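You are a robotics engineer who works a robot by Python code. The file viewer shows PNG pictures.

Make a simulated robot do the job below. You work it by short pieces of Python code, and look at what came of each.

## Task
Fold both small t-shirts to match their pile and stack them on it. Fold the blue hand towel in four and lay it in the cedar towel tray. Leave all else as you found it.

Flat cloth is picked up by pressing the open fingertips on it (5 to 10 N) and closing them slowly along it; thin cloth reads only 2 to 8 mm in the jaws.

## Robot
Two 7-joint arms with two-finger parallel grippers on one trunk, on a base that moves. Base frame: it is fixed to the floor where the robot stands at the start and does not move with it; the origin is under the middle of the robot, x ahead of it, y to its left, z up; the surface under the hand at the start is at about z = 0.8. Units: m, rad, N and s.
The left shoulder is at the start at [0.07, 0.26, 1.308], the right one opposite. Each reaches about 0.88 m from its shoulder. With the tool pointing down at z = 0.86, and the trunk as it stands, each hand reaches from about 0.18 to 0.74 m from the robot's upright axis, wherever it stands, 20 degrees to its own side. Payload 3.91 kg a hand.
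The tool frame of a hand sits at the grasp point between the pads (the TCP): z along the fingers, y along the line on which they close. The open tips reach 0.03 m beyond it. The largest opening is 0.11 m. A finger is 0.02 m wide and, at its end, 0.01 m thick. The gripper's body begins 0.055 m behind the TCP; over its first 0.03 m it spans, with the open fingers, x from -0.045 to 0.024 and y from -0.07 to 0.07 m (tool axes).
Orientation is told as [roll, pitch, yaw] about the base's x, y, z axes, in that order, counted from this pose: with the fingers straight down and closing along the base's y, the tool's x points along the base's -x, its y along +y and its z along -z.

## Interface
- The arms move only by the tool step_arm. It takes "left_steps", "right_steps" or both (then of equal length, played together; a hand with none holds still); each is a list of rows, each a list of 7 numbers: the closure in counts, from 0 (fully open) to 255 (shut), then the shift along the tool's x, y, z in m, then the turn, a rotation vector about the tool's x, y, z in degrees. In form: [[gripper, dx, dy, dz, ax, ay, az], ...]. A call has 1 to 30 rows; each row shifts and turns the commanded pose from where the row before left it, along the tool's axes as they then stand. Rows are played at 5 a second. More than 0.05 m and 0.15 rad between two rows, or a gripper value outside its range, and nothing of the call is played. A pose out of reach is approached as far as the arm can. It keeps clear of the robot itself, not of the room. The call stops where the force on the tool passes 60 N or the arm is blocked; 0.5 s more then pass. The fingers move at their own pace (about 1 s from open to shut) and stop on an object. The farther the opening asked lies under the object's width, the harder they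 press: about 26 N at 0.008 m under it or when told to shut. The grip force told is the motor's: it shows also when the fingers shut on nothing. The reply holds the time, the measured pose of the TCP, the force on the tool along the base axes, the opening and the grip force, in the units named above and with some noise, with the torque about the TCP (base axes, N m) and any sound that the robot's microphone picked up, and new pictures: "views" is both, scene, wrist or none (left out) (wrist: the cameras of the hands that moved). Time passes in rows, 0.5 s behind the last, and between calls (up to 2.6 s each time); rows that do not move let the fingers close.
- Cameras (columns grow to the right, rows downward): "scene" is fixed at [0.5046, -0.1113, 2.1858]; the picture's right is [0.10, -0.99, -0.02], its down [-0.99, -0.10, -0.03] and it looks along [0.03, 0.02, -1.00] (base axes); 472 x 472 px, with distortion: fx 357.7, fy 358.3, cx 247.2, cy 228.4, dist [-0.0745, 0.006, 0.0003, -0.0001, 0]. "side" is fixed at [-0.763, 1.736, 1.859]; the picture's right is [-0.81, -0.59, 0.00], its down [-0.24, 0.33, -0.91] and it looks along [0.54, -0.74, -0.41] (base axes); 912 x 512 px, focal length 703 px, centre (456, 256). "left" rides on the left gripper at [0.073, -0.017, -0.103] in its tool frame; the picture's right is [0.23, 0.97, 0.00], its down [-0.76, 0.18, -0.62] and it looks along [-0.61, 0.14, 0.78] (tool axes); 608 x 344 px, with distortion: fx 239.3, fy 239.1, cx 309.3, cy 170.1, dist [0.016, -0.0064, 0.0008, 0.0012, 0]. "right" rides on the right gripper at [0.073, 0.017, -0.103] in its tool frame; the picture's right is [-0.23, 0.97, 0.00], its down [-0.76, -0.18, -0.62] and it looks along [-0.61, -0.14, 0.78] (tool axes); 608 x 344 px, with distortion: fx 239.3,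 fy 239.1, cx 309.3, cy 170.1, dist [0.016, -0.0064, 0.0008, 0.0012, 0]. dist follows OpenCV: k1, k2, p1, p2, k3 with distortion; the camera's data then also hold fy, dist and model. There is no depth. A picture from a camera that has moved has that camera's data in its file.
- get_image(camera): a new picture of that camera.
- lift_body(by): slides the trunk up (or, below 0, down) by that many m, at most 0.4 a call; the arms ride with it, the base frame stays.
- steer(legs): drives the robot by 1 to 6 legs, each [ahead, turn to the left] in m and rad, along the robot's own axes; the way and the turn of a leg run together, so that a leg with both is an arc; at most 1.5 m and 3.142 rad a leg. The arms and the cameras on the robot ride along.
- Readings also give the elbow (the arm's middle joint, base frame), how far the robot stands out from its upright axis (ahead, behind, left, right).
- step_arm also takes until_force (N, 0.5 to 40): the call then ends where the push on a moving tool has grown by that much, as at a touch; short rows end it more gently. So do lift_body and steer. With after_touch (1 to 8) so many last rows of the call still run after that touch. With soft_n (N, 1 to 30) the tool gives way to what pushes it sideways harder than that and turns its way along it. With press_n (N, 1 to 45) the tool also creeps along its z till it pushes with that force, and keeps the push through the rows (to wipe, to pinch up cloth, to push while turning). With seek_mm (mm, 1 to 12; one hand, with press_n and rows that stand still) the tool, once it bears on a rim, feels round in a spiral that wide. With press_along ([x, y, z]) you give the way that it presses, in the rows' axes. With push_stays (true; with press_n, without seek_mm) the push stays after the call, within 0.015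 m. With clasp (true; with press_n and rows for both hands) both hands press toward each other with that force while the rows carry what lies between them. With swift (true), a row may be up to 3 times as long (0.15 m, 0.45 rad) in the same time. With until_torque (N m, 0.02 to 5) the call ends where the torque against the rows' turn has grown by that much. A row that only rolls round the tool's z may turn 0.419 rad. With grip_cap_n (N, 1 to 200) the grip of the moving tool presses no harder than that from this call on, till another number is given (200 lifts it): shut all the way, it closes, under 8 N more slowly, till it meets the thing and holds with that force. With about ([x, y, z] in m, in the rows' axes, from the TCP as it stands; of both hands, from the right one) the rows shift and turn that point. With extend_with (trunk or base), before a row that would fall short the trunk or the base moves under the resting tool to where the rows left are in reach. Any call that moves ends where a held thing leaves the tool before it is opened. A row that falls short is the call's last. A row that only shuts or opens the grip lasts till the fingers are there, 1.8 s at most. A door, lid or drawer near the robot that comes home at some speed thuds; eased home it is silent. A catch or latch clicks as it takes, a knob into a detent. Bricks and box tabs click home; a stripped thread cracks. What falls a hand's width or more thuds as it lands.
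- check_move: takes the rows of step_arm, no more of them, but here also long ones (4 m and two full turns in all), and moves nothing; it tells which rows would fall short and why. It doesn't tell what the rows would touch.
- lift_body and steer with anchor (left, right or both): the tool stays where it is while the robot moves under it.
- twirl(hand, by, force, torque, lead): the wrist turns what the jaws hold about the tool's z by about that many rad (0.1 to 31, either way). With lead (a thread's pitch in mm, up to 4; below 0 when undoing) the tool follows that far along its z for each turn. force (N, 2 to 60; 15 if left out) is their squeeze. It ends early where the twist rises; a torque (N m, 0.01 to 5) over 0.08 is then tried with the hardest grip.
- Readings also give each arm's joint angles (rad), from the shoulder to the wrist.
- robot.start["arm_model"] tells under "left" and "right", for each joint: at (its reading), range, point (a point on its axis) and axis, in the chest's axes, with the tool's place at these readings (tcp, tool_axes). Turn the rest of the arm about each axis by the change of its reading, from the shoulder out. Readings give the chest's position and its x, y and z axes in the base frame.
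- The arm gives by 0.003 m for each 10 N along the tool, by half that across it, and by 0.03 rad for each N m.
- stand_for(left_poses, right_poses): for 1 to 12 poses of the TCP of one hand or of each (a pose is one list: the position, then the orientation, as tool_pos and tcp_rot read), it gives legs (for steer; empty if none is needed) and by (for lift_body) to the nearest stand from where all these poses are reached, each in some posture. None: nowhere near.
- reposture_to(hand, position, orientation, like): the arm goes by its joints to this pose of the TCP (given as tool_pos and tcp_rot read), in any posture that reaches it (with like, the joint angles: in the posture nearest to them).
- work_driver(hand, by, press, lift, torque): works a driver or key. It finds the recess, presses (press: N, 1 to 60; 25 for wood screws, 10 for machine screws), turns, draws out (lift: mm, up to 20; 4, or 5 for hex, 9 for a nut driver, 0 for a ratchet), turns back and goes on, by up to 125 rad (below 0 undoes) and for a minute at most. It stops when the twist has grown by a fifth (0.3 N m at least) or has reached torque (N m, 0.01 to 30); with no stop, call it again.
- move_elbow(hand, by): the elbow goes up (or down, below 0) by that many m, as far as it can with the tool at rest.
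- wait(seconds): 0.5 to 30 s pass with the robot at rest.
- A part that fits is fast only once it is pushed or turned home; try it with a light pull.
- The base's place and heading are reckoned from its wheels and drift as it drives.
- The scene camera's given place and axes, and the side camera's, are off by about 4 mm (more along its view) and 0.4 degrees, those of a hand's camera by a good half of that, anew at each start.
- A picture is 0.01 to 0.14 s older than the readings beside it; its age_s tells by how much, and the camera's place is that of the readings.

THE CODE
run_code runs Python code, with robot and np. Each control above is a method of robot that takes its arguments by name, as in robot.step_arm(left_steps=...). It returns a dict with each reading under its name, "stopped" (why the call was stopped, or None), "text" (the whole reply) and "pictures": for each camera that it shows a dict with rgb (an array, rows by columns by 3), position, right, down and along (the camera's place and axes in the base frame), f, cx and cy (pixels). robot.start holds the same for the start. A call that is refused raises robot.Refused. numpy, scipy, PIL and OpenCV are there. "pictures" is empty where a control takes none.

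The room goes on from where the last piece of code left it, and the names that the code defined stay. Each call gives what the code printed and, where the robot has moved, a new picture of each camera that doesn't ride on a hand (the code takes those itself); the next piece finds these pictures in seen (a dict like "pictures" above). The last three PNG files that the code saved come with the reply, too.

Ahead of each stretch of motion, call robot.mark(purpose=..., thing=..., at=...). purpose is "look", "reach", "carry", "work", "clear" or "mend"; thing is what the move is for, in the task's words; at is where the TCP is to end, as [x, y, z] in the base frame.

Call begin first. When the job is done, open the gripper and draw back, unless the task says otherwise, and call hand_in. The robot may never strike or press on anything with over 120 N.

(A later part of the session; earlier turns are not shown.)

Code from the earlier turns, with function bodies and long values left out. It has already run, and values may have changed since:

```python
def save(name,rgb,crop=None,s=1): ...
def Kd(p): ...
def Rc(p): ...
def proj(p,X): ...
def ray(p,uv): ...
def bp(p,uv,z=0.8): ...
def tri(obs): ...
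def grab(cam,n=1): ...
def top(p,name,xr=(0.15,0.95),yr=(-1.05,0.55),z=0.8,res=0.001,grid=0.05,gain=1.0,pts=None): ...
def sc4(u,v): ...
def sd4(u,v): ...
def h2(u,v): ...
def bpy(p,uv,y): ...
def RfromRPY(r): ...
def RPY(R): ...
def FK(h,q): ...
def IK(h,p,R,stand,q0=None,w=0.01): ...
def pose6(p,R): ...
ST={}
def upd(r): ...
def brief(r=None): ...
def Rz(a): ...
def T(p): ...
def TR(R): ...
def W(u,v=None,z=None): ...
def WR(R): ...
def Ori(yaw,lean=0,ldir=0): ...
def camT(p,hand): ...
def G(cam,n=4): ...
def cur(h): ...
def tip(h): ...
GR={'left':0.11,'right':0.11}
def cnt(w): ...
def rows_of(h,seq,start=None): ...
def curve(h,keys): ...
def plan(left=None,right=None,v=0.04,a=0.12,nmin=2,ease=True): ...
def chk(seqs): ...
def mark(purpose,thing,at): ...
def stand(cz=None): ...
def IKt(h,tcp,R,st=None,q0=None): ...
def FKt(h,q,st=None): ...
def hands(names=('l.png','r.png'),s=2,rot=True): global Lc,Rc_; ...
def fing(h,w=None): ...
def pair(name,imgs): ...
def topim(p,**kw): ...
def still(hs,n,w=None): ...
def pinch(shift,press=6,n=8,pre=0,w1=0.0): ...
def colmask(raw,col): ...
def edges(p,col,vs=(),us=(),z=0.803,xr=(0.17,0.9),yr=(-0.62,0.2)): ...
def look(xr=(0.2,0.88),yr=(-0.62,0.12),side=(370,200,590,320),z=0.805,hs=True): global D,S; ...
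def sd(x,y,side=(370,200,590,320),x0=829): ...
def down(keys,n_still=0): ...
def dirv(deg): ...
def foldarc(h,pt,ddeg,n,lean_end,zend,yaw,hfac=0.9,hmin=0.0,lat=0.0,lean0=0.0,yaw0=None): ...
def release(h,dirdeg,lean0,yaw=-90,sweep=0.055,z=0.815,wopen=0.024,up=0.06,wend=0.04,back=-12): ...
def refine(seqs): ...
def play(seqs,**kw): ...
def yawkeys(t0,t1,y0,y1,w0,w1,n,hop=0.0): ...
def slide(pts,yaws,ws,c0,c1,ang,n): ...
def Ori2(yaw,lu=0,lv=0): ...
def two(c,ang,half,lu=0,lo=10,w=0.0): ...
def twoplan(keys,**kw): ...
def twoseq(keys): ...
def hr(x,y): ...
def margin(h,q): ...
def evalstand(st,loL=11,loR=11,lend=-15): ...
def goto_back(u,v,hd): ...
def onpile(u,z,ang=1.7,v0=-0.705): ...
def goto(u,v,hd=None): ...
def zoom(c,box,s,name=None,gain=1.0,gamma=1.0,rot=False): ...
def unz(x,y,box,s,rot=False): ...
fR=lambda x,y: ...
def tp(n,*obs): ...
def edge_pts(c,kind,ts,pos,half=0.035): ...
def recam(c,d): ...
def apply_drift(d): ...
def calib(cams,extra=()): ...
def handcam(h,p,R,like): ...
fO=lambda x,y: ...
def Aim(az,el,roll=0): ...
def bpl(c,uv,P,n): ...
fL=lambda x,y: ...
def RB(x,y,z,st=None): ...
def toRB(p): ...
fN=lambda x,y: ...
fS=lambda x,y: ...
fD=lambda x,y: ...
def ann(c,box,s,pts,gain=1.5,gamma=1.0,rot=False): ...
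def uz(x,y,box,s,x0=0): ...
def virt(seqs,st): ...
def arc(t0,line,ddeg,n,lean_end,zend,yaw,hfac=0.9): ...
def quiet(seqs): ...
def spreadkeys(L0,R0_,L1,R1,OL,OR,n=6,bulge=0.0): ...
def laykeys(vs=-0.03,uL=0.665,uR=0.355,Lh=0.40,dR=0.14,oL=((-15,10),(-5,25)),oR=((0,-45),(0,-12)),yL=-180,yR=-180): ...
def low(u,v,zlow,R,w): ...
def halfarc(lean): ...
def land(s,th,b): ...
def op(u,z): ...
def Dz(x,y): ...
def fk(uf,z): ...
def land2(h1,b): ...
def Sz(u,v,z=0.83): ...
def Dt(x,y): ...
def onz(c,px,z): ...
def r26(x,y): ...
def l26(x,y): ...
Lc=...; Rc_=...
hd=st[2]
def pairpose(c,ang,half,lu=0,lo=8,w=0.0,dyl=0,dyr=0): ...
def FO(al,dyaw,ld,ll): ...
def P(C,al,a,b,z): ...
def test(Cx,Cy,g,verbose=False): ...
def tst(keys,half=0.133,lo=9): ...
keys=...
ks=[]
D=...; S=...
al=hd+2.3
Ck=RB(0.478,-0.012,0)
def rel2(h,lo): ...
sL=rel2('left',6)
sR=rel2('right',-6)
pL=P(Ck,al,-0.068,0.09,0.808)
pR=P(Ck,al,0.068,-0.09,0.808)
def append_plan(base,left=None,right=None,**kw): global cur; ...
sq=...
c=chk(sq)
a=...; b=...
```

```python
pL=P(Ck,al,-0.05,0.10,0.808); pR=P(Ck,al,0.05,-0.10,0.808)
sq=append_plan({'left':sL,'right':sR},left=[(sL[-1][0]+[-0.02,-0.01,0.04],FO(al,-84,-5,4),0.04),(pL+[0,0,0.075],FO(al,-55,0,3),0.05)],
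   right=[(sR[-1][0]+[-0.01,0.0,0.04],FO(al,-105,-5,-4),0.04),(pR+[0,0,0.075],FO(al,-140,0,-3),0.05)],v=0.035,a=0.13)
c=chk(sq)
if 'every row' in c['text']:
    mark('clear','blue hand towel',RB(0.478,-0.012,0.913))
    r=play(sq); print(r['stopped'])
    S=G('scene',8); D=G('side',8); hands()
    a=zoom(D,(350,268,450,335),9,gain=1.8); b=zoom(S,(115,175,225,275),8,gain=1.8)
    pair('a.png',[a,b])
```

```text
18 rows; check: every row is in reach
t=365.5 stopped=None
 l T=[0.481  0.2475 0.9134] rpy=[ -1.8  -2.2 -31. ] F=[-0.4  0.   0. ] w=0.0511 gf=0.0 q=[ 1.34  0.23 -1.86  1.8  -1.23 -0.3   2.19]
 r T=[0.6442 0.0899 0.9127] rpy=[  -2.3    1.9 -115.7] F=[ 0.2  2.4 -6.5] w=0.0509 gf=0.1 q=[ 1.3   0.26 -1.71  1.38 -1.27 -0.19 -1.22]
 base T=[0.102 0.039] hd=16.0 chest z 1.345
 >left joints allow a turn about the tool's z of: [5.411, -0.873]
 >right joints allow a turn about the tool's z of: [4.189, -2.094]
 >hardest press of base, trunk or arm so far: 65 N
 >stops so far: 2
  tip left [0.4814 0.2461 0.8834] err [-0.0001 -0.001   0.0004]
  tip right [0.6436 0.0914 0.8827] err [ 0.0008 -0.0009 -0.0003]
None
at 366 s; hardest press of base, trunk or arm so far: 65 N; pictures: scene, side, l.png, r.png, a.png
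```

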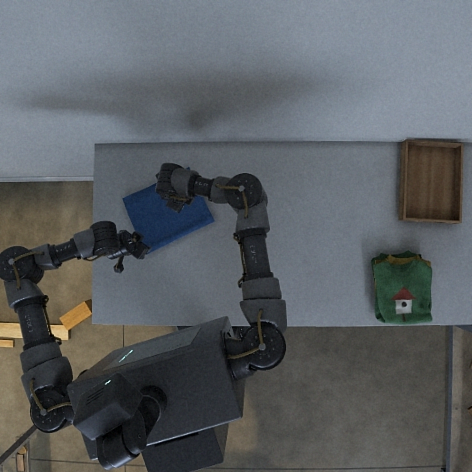

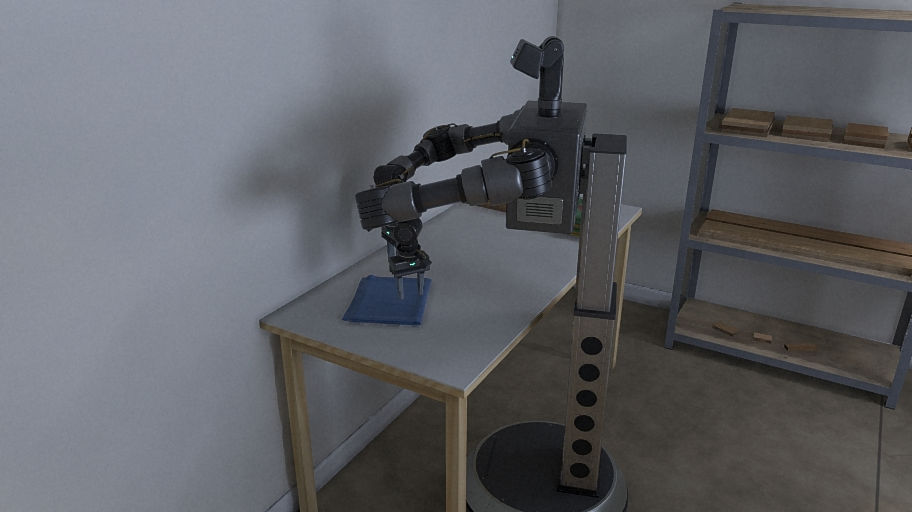

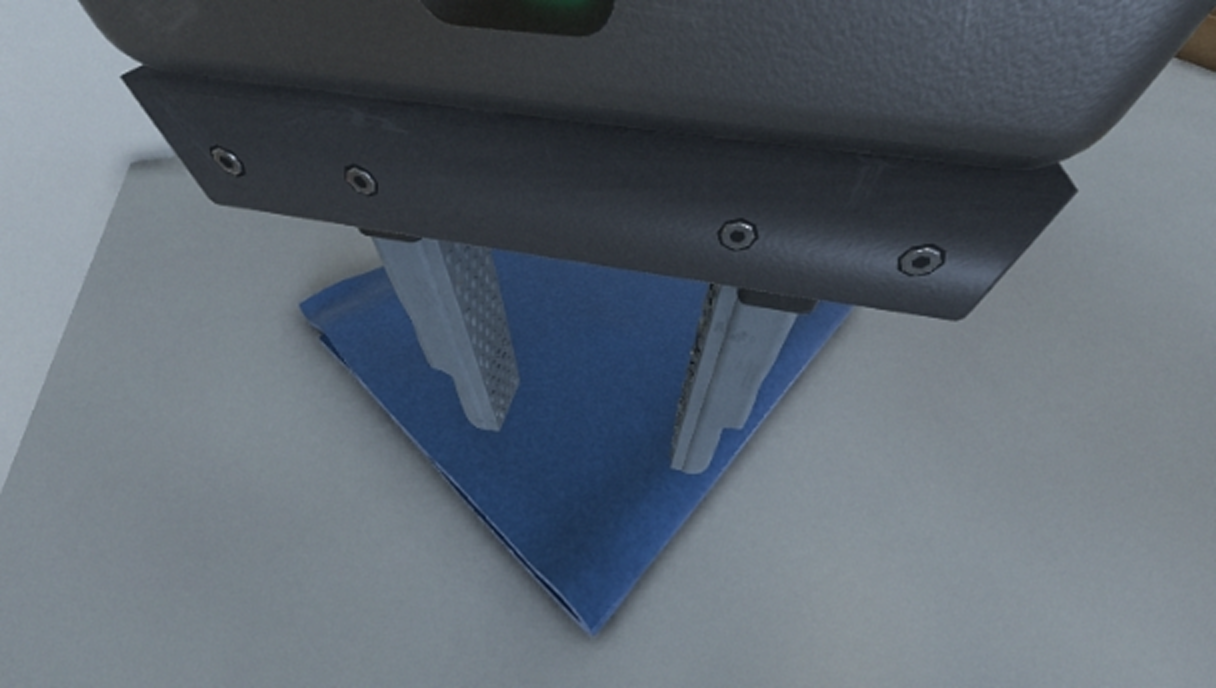

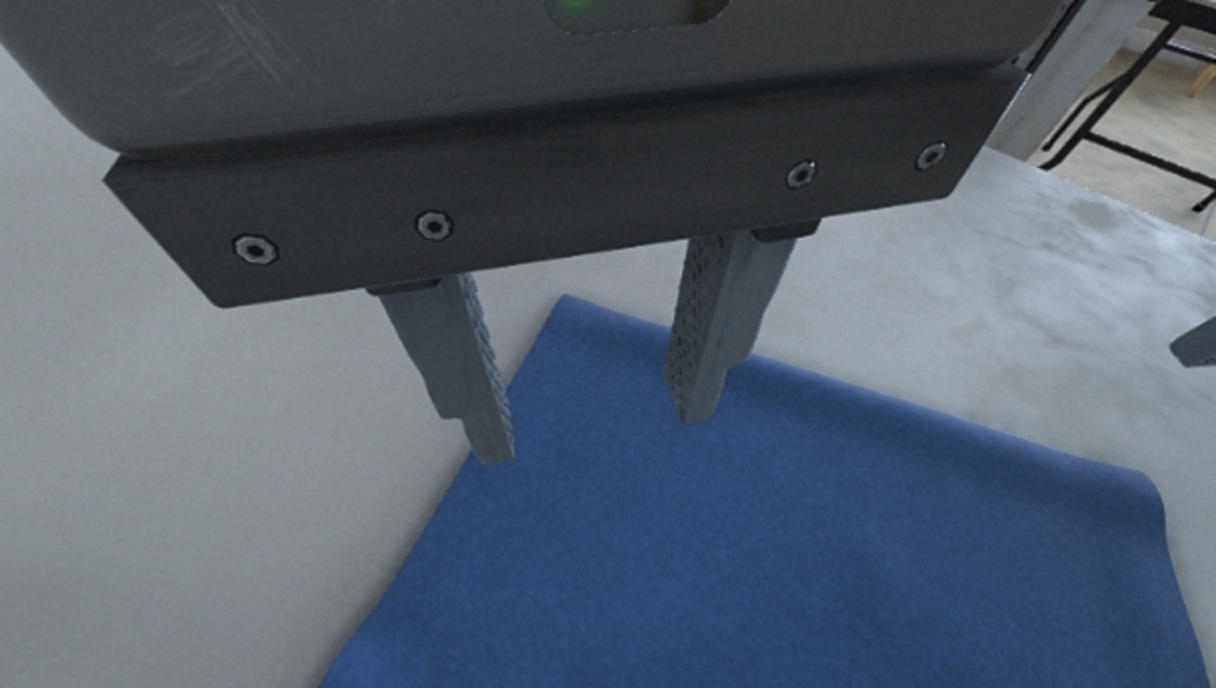

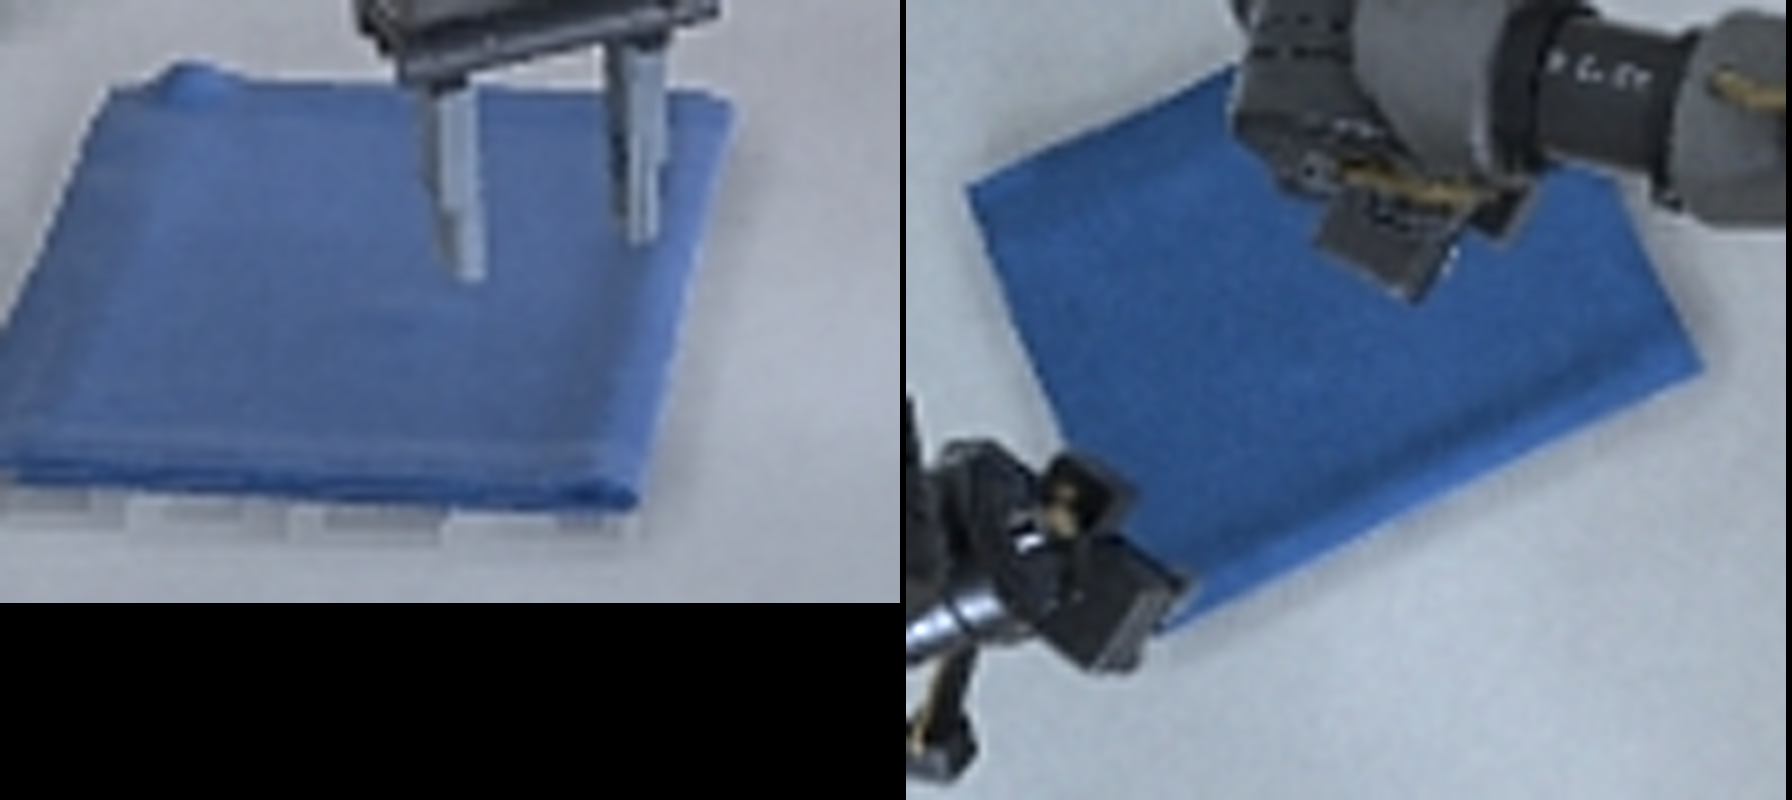

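```python
zoom(Lc,(135,125,235,225),9,'l.png',gain=1.8,rot=True)
a=zoom(D,(335,268,440,332),11,gain=1.9); b=topim(S,xr=(0.38,0.82),yr=(-0.08,0.42),res=0.0007,z=0.808,gain=1.6)
pair('a.png',[a,b])
zoom(Rc_,(130,260,260,344),8,'r.png',gain=1.9,rot=True)
for n,c,px,z in(('topFL',Lc,(299,305),0.804),('botFL',Lc,(319,337),0.801),('NL',Lc,(593,636),0.808),('roll',Lc,(850,310),0.81),('NR',Rc_,(563,295),0.815),('NLr',Rc_,(1150,476),0.815),('sideR',Rc_,(400,570),0.805),('sideR2',Rc_,(320,686),0.81)):
    p=np.ravel(onz(c,hr(*px),z)); print(n,p.round(4),toRB(p).round(4))
```

```text
topFL [0.6631 0.3608 0.804 ] [0.6313 0.1404 0.804 ]
botFL [0.6355 0.352  0.801 ] [0.6023 0.1403 0.801 ]
NL [0.4372 0.2627 0.808 ] [0.3864 0.114  0.808 ]
roll [0.5387 0.0515 0.81  ] [ 0.4204 -0.1178  0.81  ]
NR [ 0.5736 -0.0055  0.815 ] [ 0.4368 -0.1827  0.815 ]
NLr [0.4428 0.259  0.815 ] [0.3906 0.1088 0.815 ]
sideR [0.7162 0.0593 0.805 ] [ 0.5922 -0.1632  0.805 ]
sideR2 [0.7541 0.076  0.81  ] [ 0.6334 -0.1585  0.81  ]
at 366 s; hardest press of base, trunk or arm so far: 65 N; pictures: l.png, a.png, r.png
```

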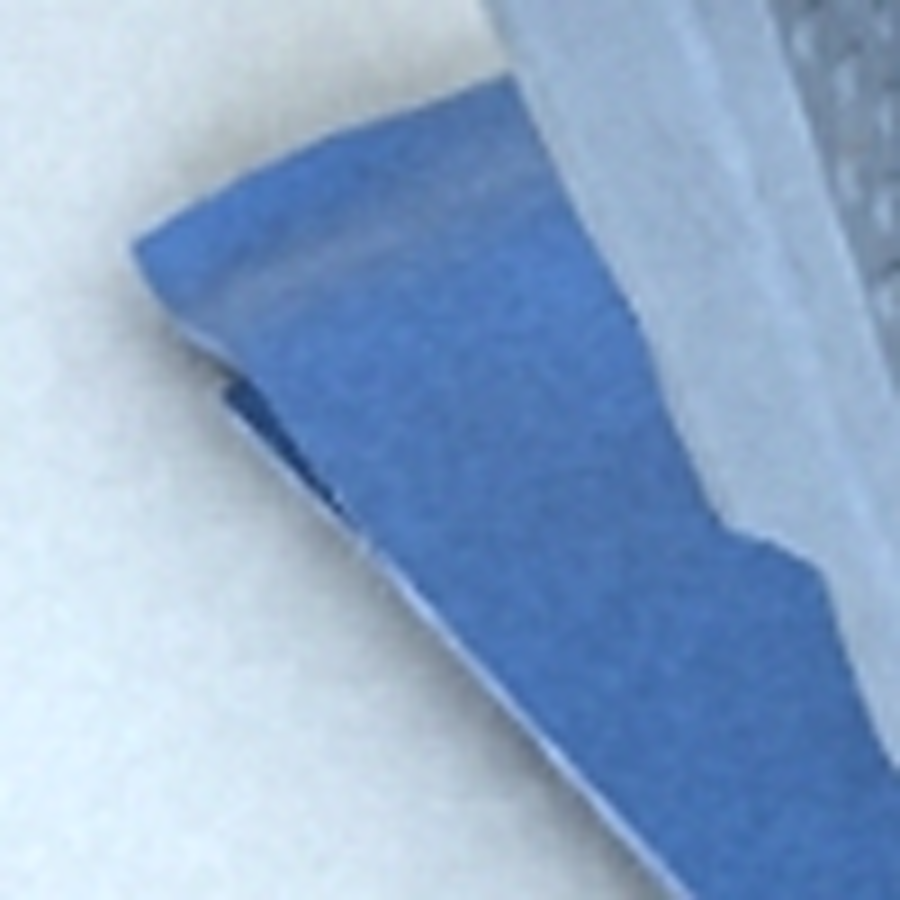

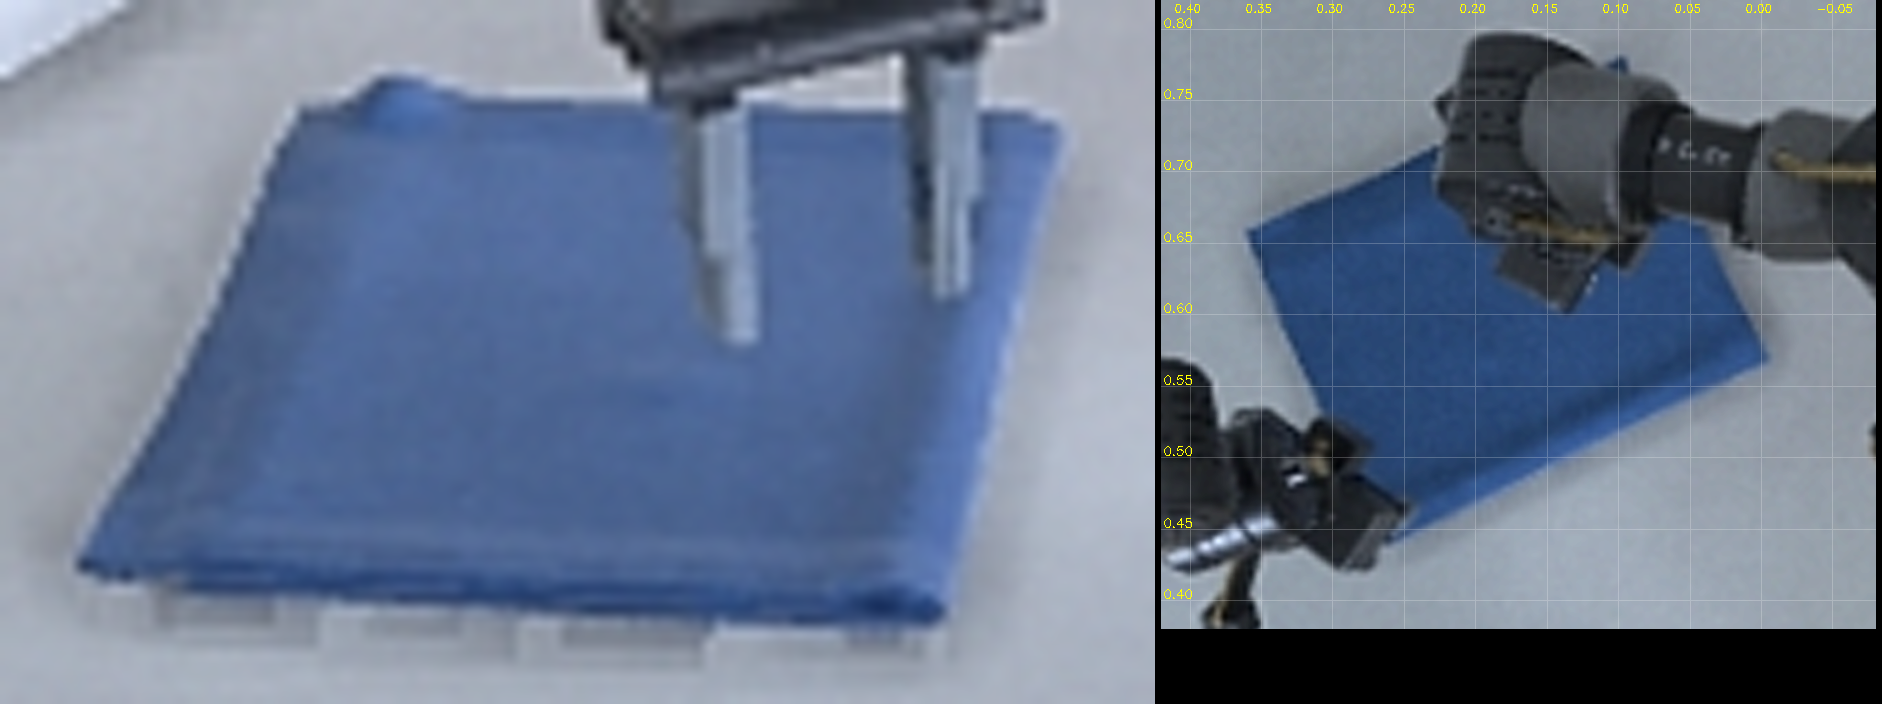

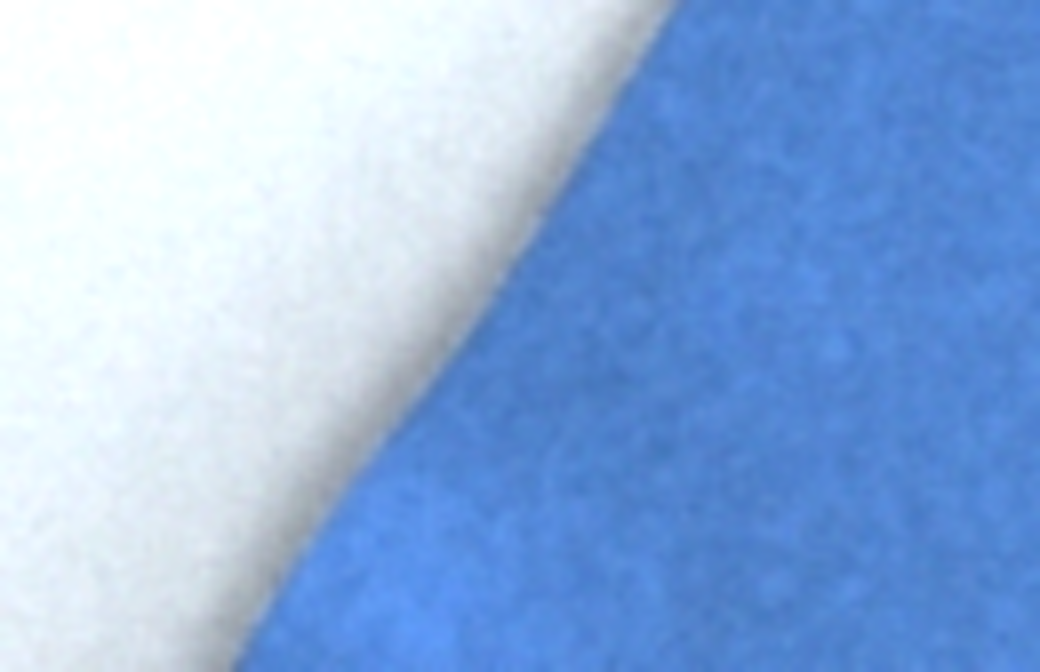

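```python
TL=np.array([0.661,0.359,0]); TR_=np.array([0.778,0.095,0]); al=np.degrees(np.arctan2(*(TL-TR_)[[1,0]]))-90; print(al)
d=dirv(al); l=dirv(al+90)
gL=TL-d*0.012-l*0.017; gR=TR_-d*0.012+l*0.017
sq=plan(left=[(gL+[0,0,0.86],FO(al,-180,-6,0),0.04)],right=[(gR+[0,0,0.86],FO(al,-180,-8,0),0.04)],v=0.04,a=0.2)
c=chk(sq)
print(quiet({'left':[(gL+[0,0,0.86],FO(al,-180,-6,0),0.04),(gL+[0,0,0.80],FO(al,-180,-6,0),0.04)],'right':[(gR+[0,0,0.86],FO(al,-180,-8,0),0.04),(gR+[0,0,0.80],FO(al,-180,-8,0),0.04)]}))
for a,b in zip(sq['left'],sq['right']): print(toRB(a[0]).round(3),toRB(b[0]).round(3),round(np.linalg.norm(a[0]-b[0]),3))
```

```text
23.902050411010848
16 rows; check: every row is in reach
every row is in reach
[0.43  0.086 0.883] [ 0.536 -0.112  0.882] 0.225
[0.444 0.089 0.881] [ 0.544 -0.113  0.88 ] 0.226
[0.457 0.091 0.879] [ 0.552 -0.115  0.879] 0.227
[0.47  0.094 0.878] [ 0.56  -0.116  0.877] 0.228
[0.483 0.096 0.876] [ 0.568 -0.117  0.876] 0.23
[0.497 0.099 0.875] [ 0.576 -0.119  0.874] 0.231
[0.51  0.101 0.873] [ 0.584 -0.12   0.873] 0.233
[0.523 0.103 0.871] [ 0.591 -0.122  0.871] 0.235
[0.536 0.106 0.87 ] [ 0.599 -0.123  0.87 ] 0.237
[0.55  0.108 0.868] [ 0.607 -0.125  0.868] 0.24
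[0.563 0.111 0.867] [ 0.615 -0.126  0.866] 0.242
[0.576 0.113 0.865] [ 0.623 -0.127  0.865] 0.245
[0.59  0.116 0.864] [ 0.631 -0.129  0.863] 0.248
[0.603 0.118 0.862] [ 0.639 -0.13   0.862] 0.251
[0.613 0.12  0.861] [ 0.645 -0.131  0.861] 0.253
[0.619 0.121 0.86 ] [ 0.648 -0.132  0.86 ] 0.255
at 366 s; hardest press of base, trunk or arm so far: 65 N; pictures: scene, side
```

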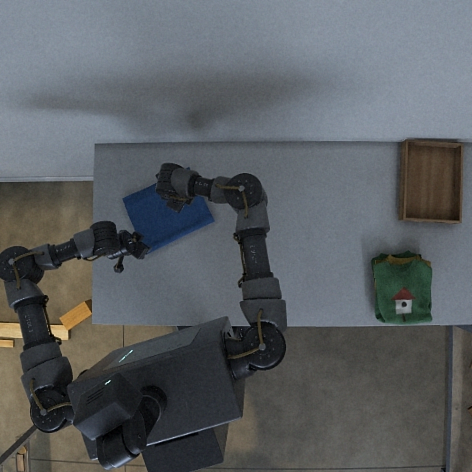

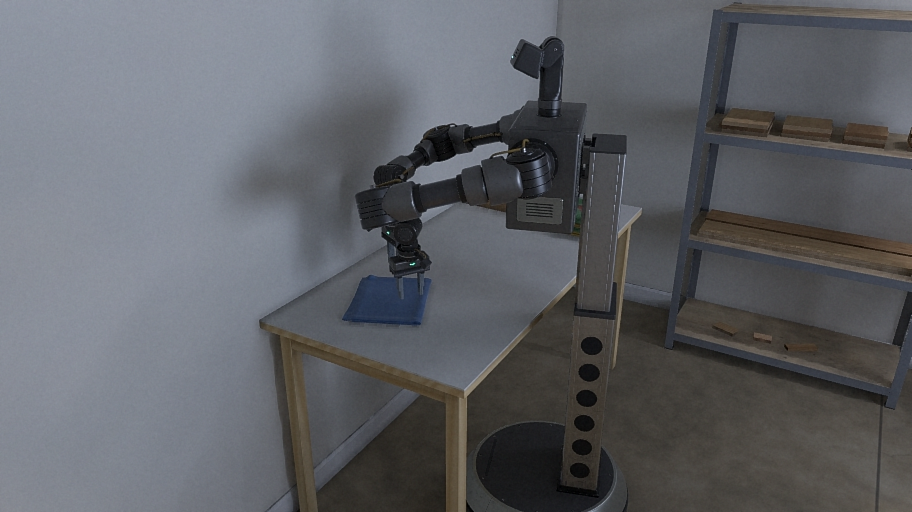

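```python
mark('mend','blue hand towel',(gL+gR)/2+[0,0,0.89])
r=play(sq); print(r['stopped'])
S=G('scene',6); D=G('side',6); hands()
a=zoom(D,(335,262,440,332),10,gain=1.9); b=topim(S,xr=(0.38,0.82),yr=(-0.08,0.42),res=0.0007,z=0.808,gain=1.6)
pair('a.png',[a,b])
```

```text
t=369.2 stopped=None
 l T=[0.6543 0.3382 0.8899] rpy=[  -0.2    5.8 -151.8] F=[-1.3  0.2  0.2] w=0.0391 gf=0.0 q=[ 1.46  0.04 -2.22  1.03 -0.9   0.12 -0.35]
 r T=[0.7561 0.1042 0.8895] rpy=[ 1.000e-01  8.000e+00 -1.518e+02] F=[ 0.1  2.6 -6.9] w=0.0391 gf=0.0 q=[ 1.27  0.12 -1.68  0.81 -1.14 -0.2  -1.01]
 base T=[0.102 0.039] hd=16.0 chest z 1.345
 >left joints allow a turn about the tool's z of: [2.793, -6.283]
 >right joints allow a turn about the tool's z of: [6.283, -2.618]
 >hardest press of base, trunk or arm so far: 65 N
 >stops so far: 2
  tip left [0.6571 0.3395 0.8601] err [0.0001 0.0009 0.0001]
  tip right [0.76   0.1058 0.8598] err [-0.0002  0.0001 -0.0002]
None
at 369 s; hardest press of base, trunk or arm so far: 65 N; pictures: scene, side, l.png, r.png, a.png
```

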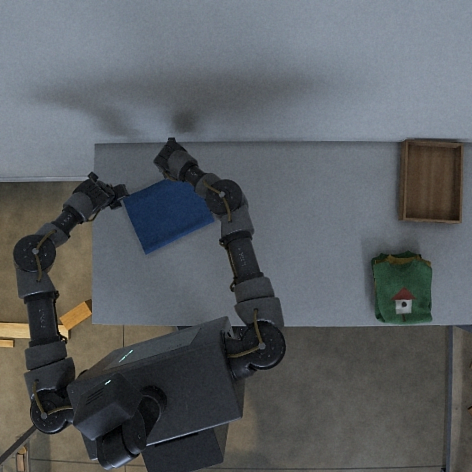

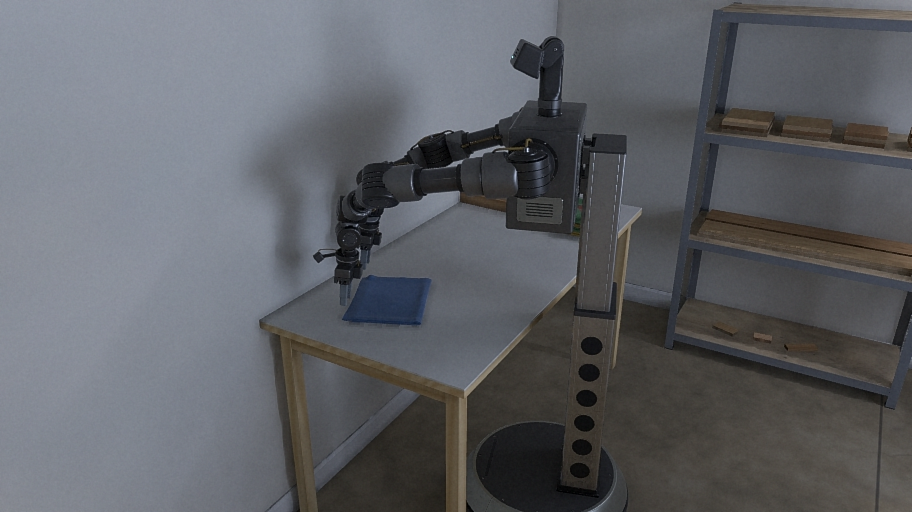

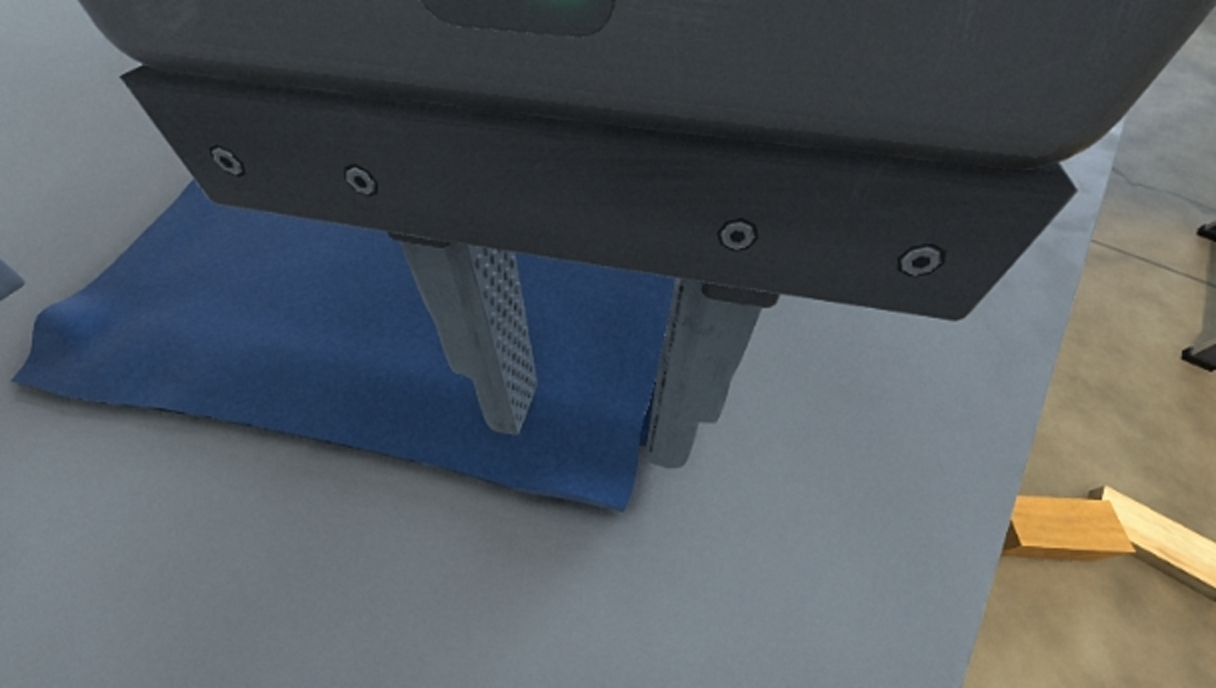

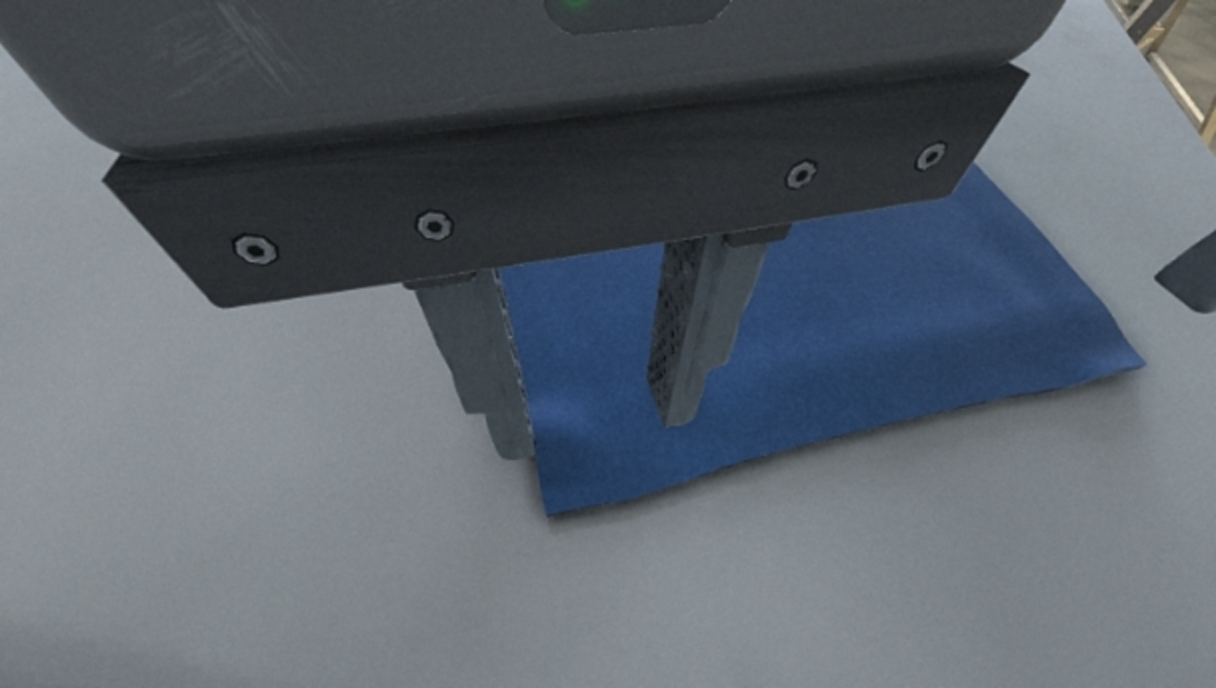

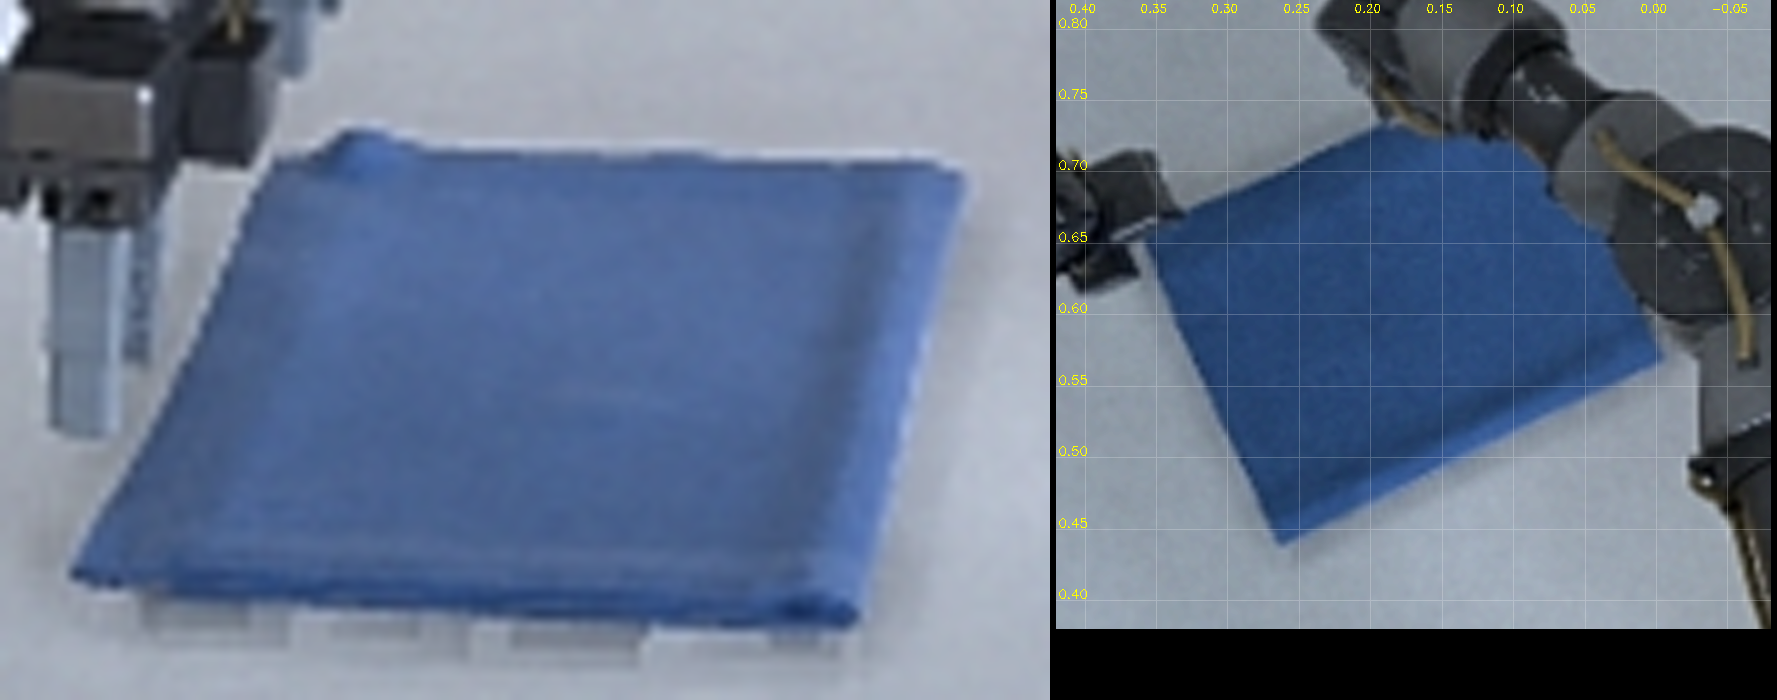

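```python
A,e=tri([(Lc,np.array(hr(625,511))),(Rc_,np.array(hr(1144,364)))]); print(A,e)
B,e=tri([(Lc,np.array(hr(12,380))),(Rc_,np.array(hr(547,517)))]); print(B,e)
for n,c,px,z in(('TL',Lc,(625,511),0.804),('TR',Rc_,(547,517),0.804),('botFL',Lc,(647,445),0.802),('eL',Lc,(540,495),0.803),('eR',Rc_,(640,498),0.803),('sR',Rc_,(535,440),0.812)):
    p=np.ravel(onz(c,hr(*px),z)); print(n,p.round(4),round((p-TL)@d,4),round((p-TL)@l,4))
zoom(Lc,(0,120,120,220),8,'l.png',gain=1.9,rot=True)
```

```text
[0.65872802 0.35628264 0.80693392] [array([-0.6,  2.9]), array([-1.2, -2.2])]
[0.78119492 0.09255199 0.80627546] [array([-0.7,  1. ]), array([-0.2, -1.3])]
TL [0.6602 0.3569 0.804 ] -0.0016 -0.0016
TR [0.7799 0.0919 0.804 ] 0.0004 -0.2923
botFL [0.6313 0.3483 0.802 ] -0.0315 0.0023
eL [0.6754 0.3253 0.803 ] -0.0005 -0.0367
eR [0.7652 0.1272 0.803 ] 0.0013 -0.2542
sR [0.7527 0.0806 0.812 ] -0.029 -0.2917
at 369 s; hardest press of base, trunk or arm so far: 65 N; pictures: l.png
```

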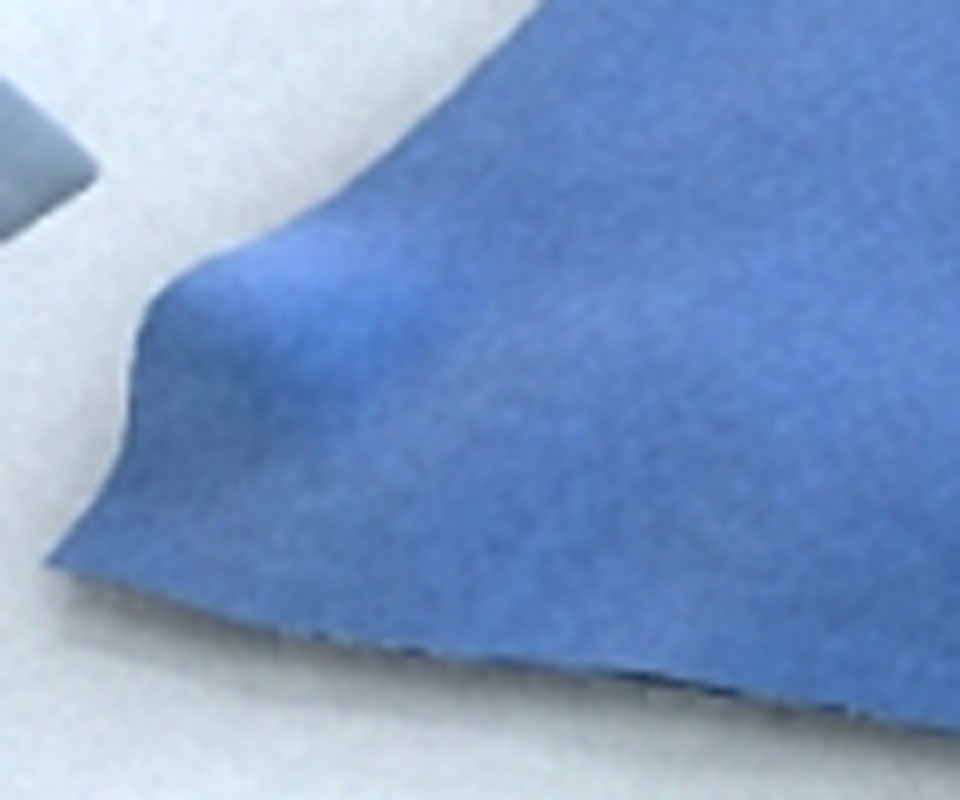

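```python
gL=TL-d*0.011-l*0.019; gR=TL-d*0.009-l*0.275
sq=plan(left=[(gL+[0,0,0.809],FO(al,-180,-4,0),0.04)],right=[(gR+[0,0,0.809],FO(al,-180,-6,0),0.04)],v=0.02,a=0.1)
c=chk(sq)
if 'every row' in c['text']:
    mark('mend','blue hand towel',(gL+gR)/2+[0,0,0.835])
    r=play(sq)
    if not r['stopped']:
        r=pinch({'left':-l*0.015,'right':l*0.015},press=5,n=8,pre=2)
S=G('scene',4); D=G('side',6); hands()
zoom(D,(325,262,440,332),10,'a.png',gain=1.9);
```

```text
5 rows; check: every row is in reach
t=370.5 stopped=None
 l T=[0.6563 0.3367 0.8384] rpy=[   0.3    4.2 -151.7] F=[-1.5  0.1  0.6] w=0.0391 gf=0.0 q=[ 1.32 -0.03 -2.22  0.78 -0.88  0.18 -0.47]
 r T=[0.7608 0.103  0.8386] rpy=[  -0.2    6.3 -151.8] F=[ 0.5  2.3 -6.5] w=0.0391 gf=0.1 q=[ 1.19 -0.03 -1.77  0.42 -1.05 -0.03 -1.19]
 base T=[0.102 0.039] hd=16.0 chest z 1.344
 >left joints allow a turn about the tool's z of: [2.793, -6.283]
 >right joints allow a turn about the tool's z of: [6.283, -2.443]
 >hardest press of base, trunk or arm so far: 65 N
 >stops so far: 2
  tip left [0.6584 0.3375 0.8085] err [-0.0002  0.0003 -0.0005]
  tip right [0.7638 0.1044 0.8088] err [-0.0004  0.0005 -0.0002]
t=372.9 stopped=None
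 l T=[0.6627 0.3233 0.8347] rpy=[   0.3    4.3 -151.7] F=[-2.   1.   5.3] w=0.0058 gf=5.5 q=[ 1.29 -0.09 -2.24  0.68 -0.88  0.22 -0.49]
 r T=[0.7572 0.1157 0.8347] rpy=[  -0.2    6.1 -151.6] F=[1.9 0.4 3.7] w=0.0079 gf=9.9 q=[ 1.18 -0.16 -2.    0.23 -1.    0.2  -1.13]
 base T=[0.102 0.039] hd=16.0 chest z 1.344
 >left joints allow a turn about the tool's z of: [2.793, -6.283]
 >right joints allow a turn about the tool's z of: [4.014, -2.443]
 >hardest press of base, trunk or arm so far: 65 N
 >stops so far: 2
[array([0.6648, 0.3241, 0.8048]), array([0.7601, 0.1171, 0.8049])]
at 373 s; hardest press of base, trunk or arm so far: 65 N; pictures: scene, side, l.png, r.png, a.png
```

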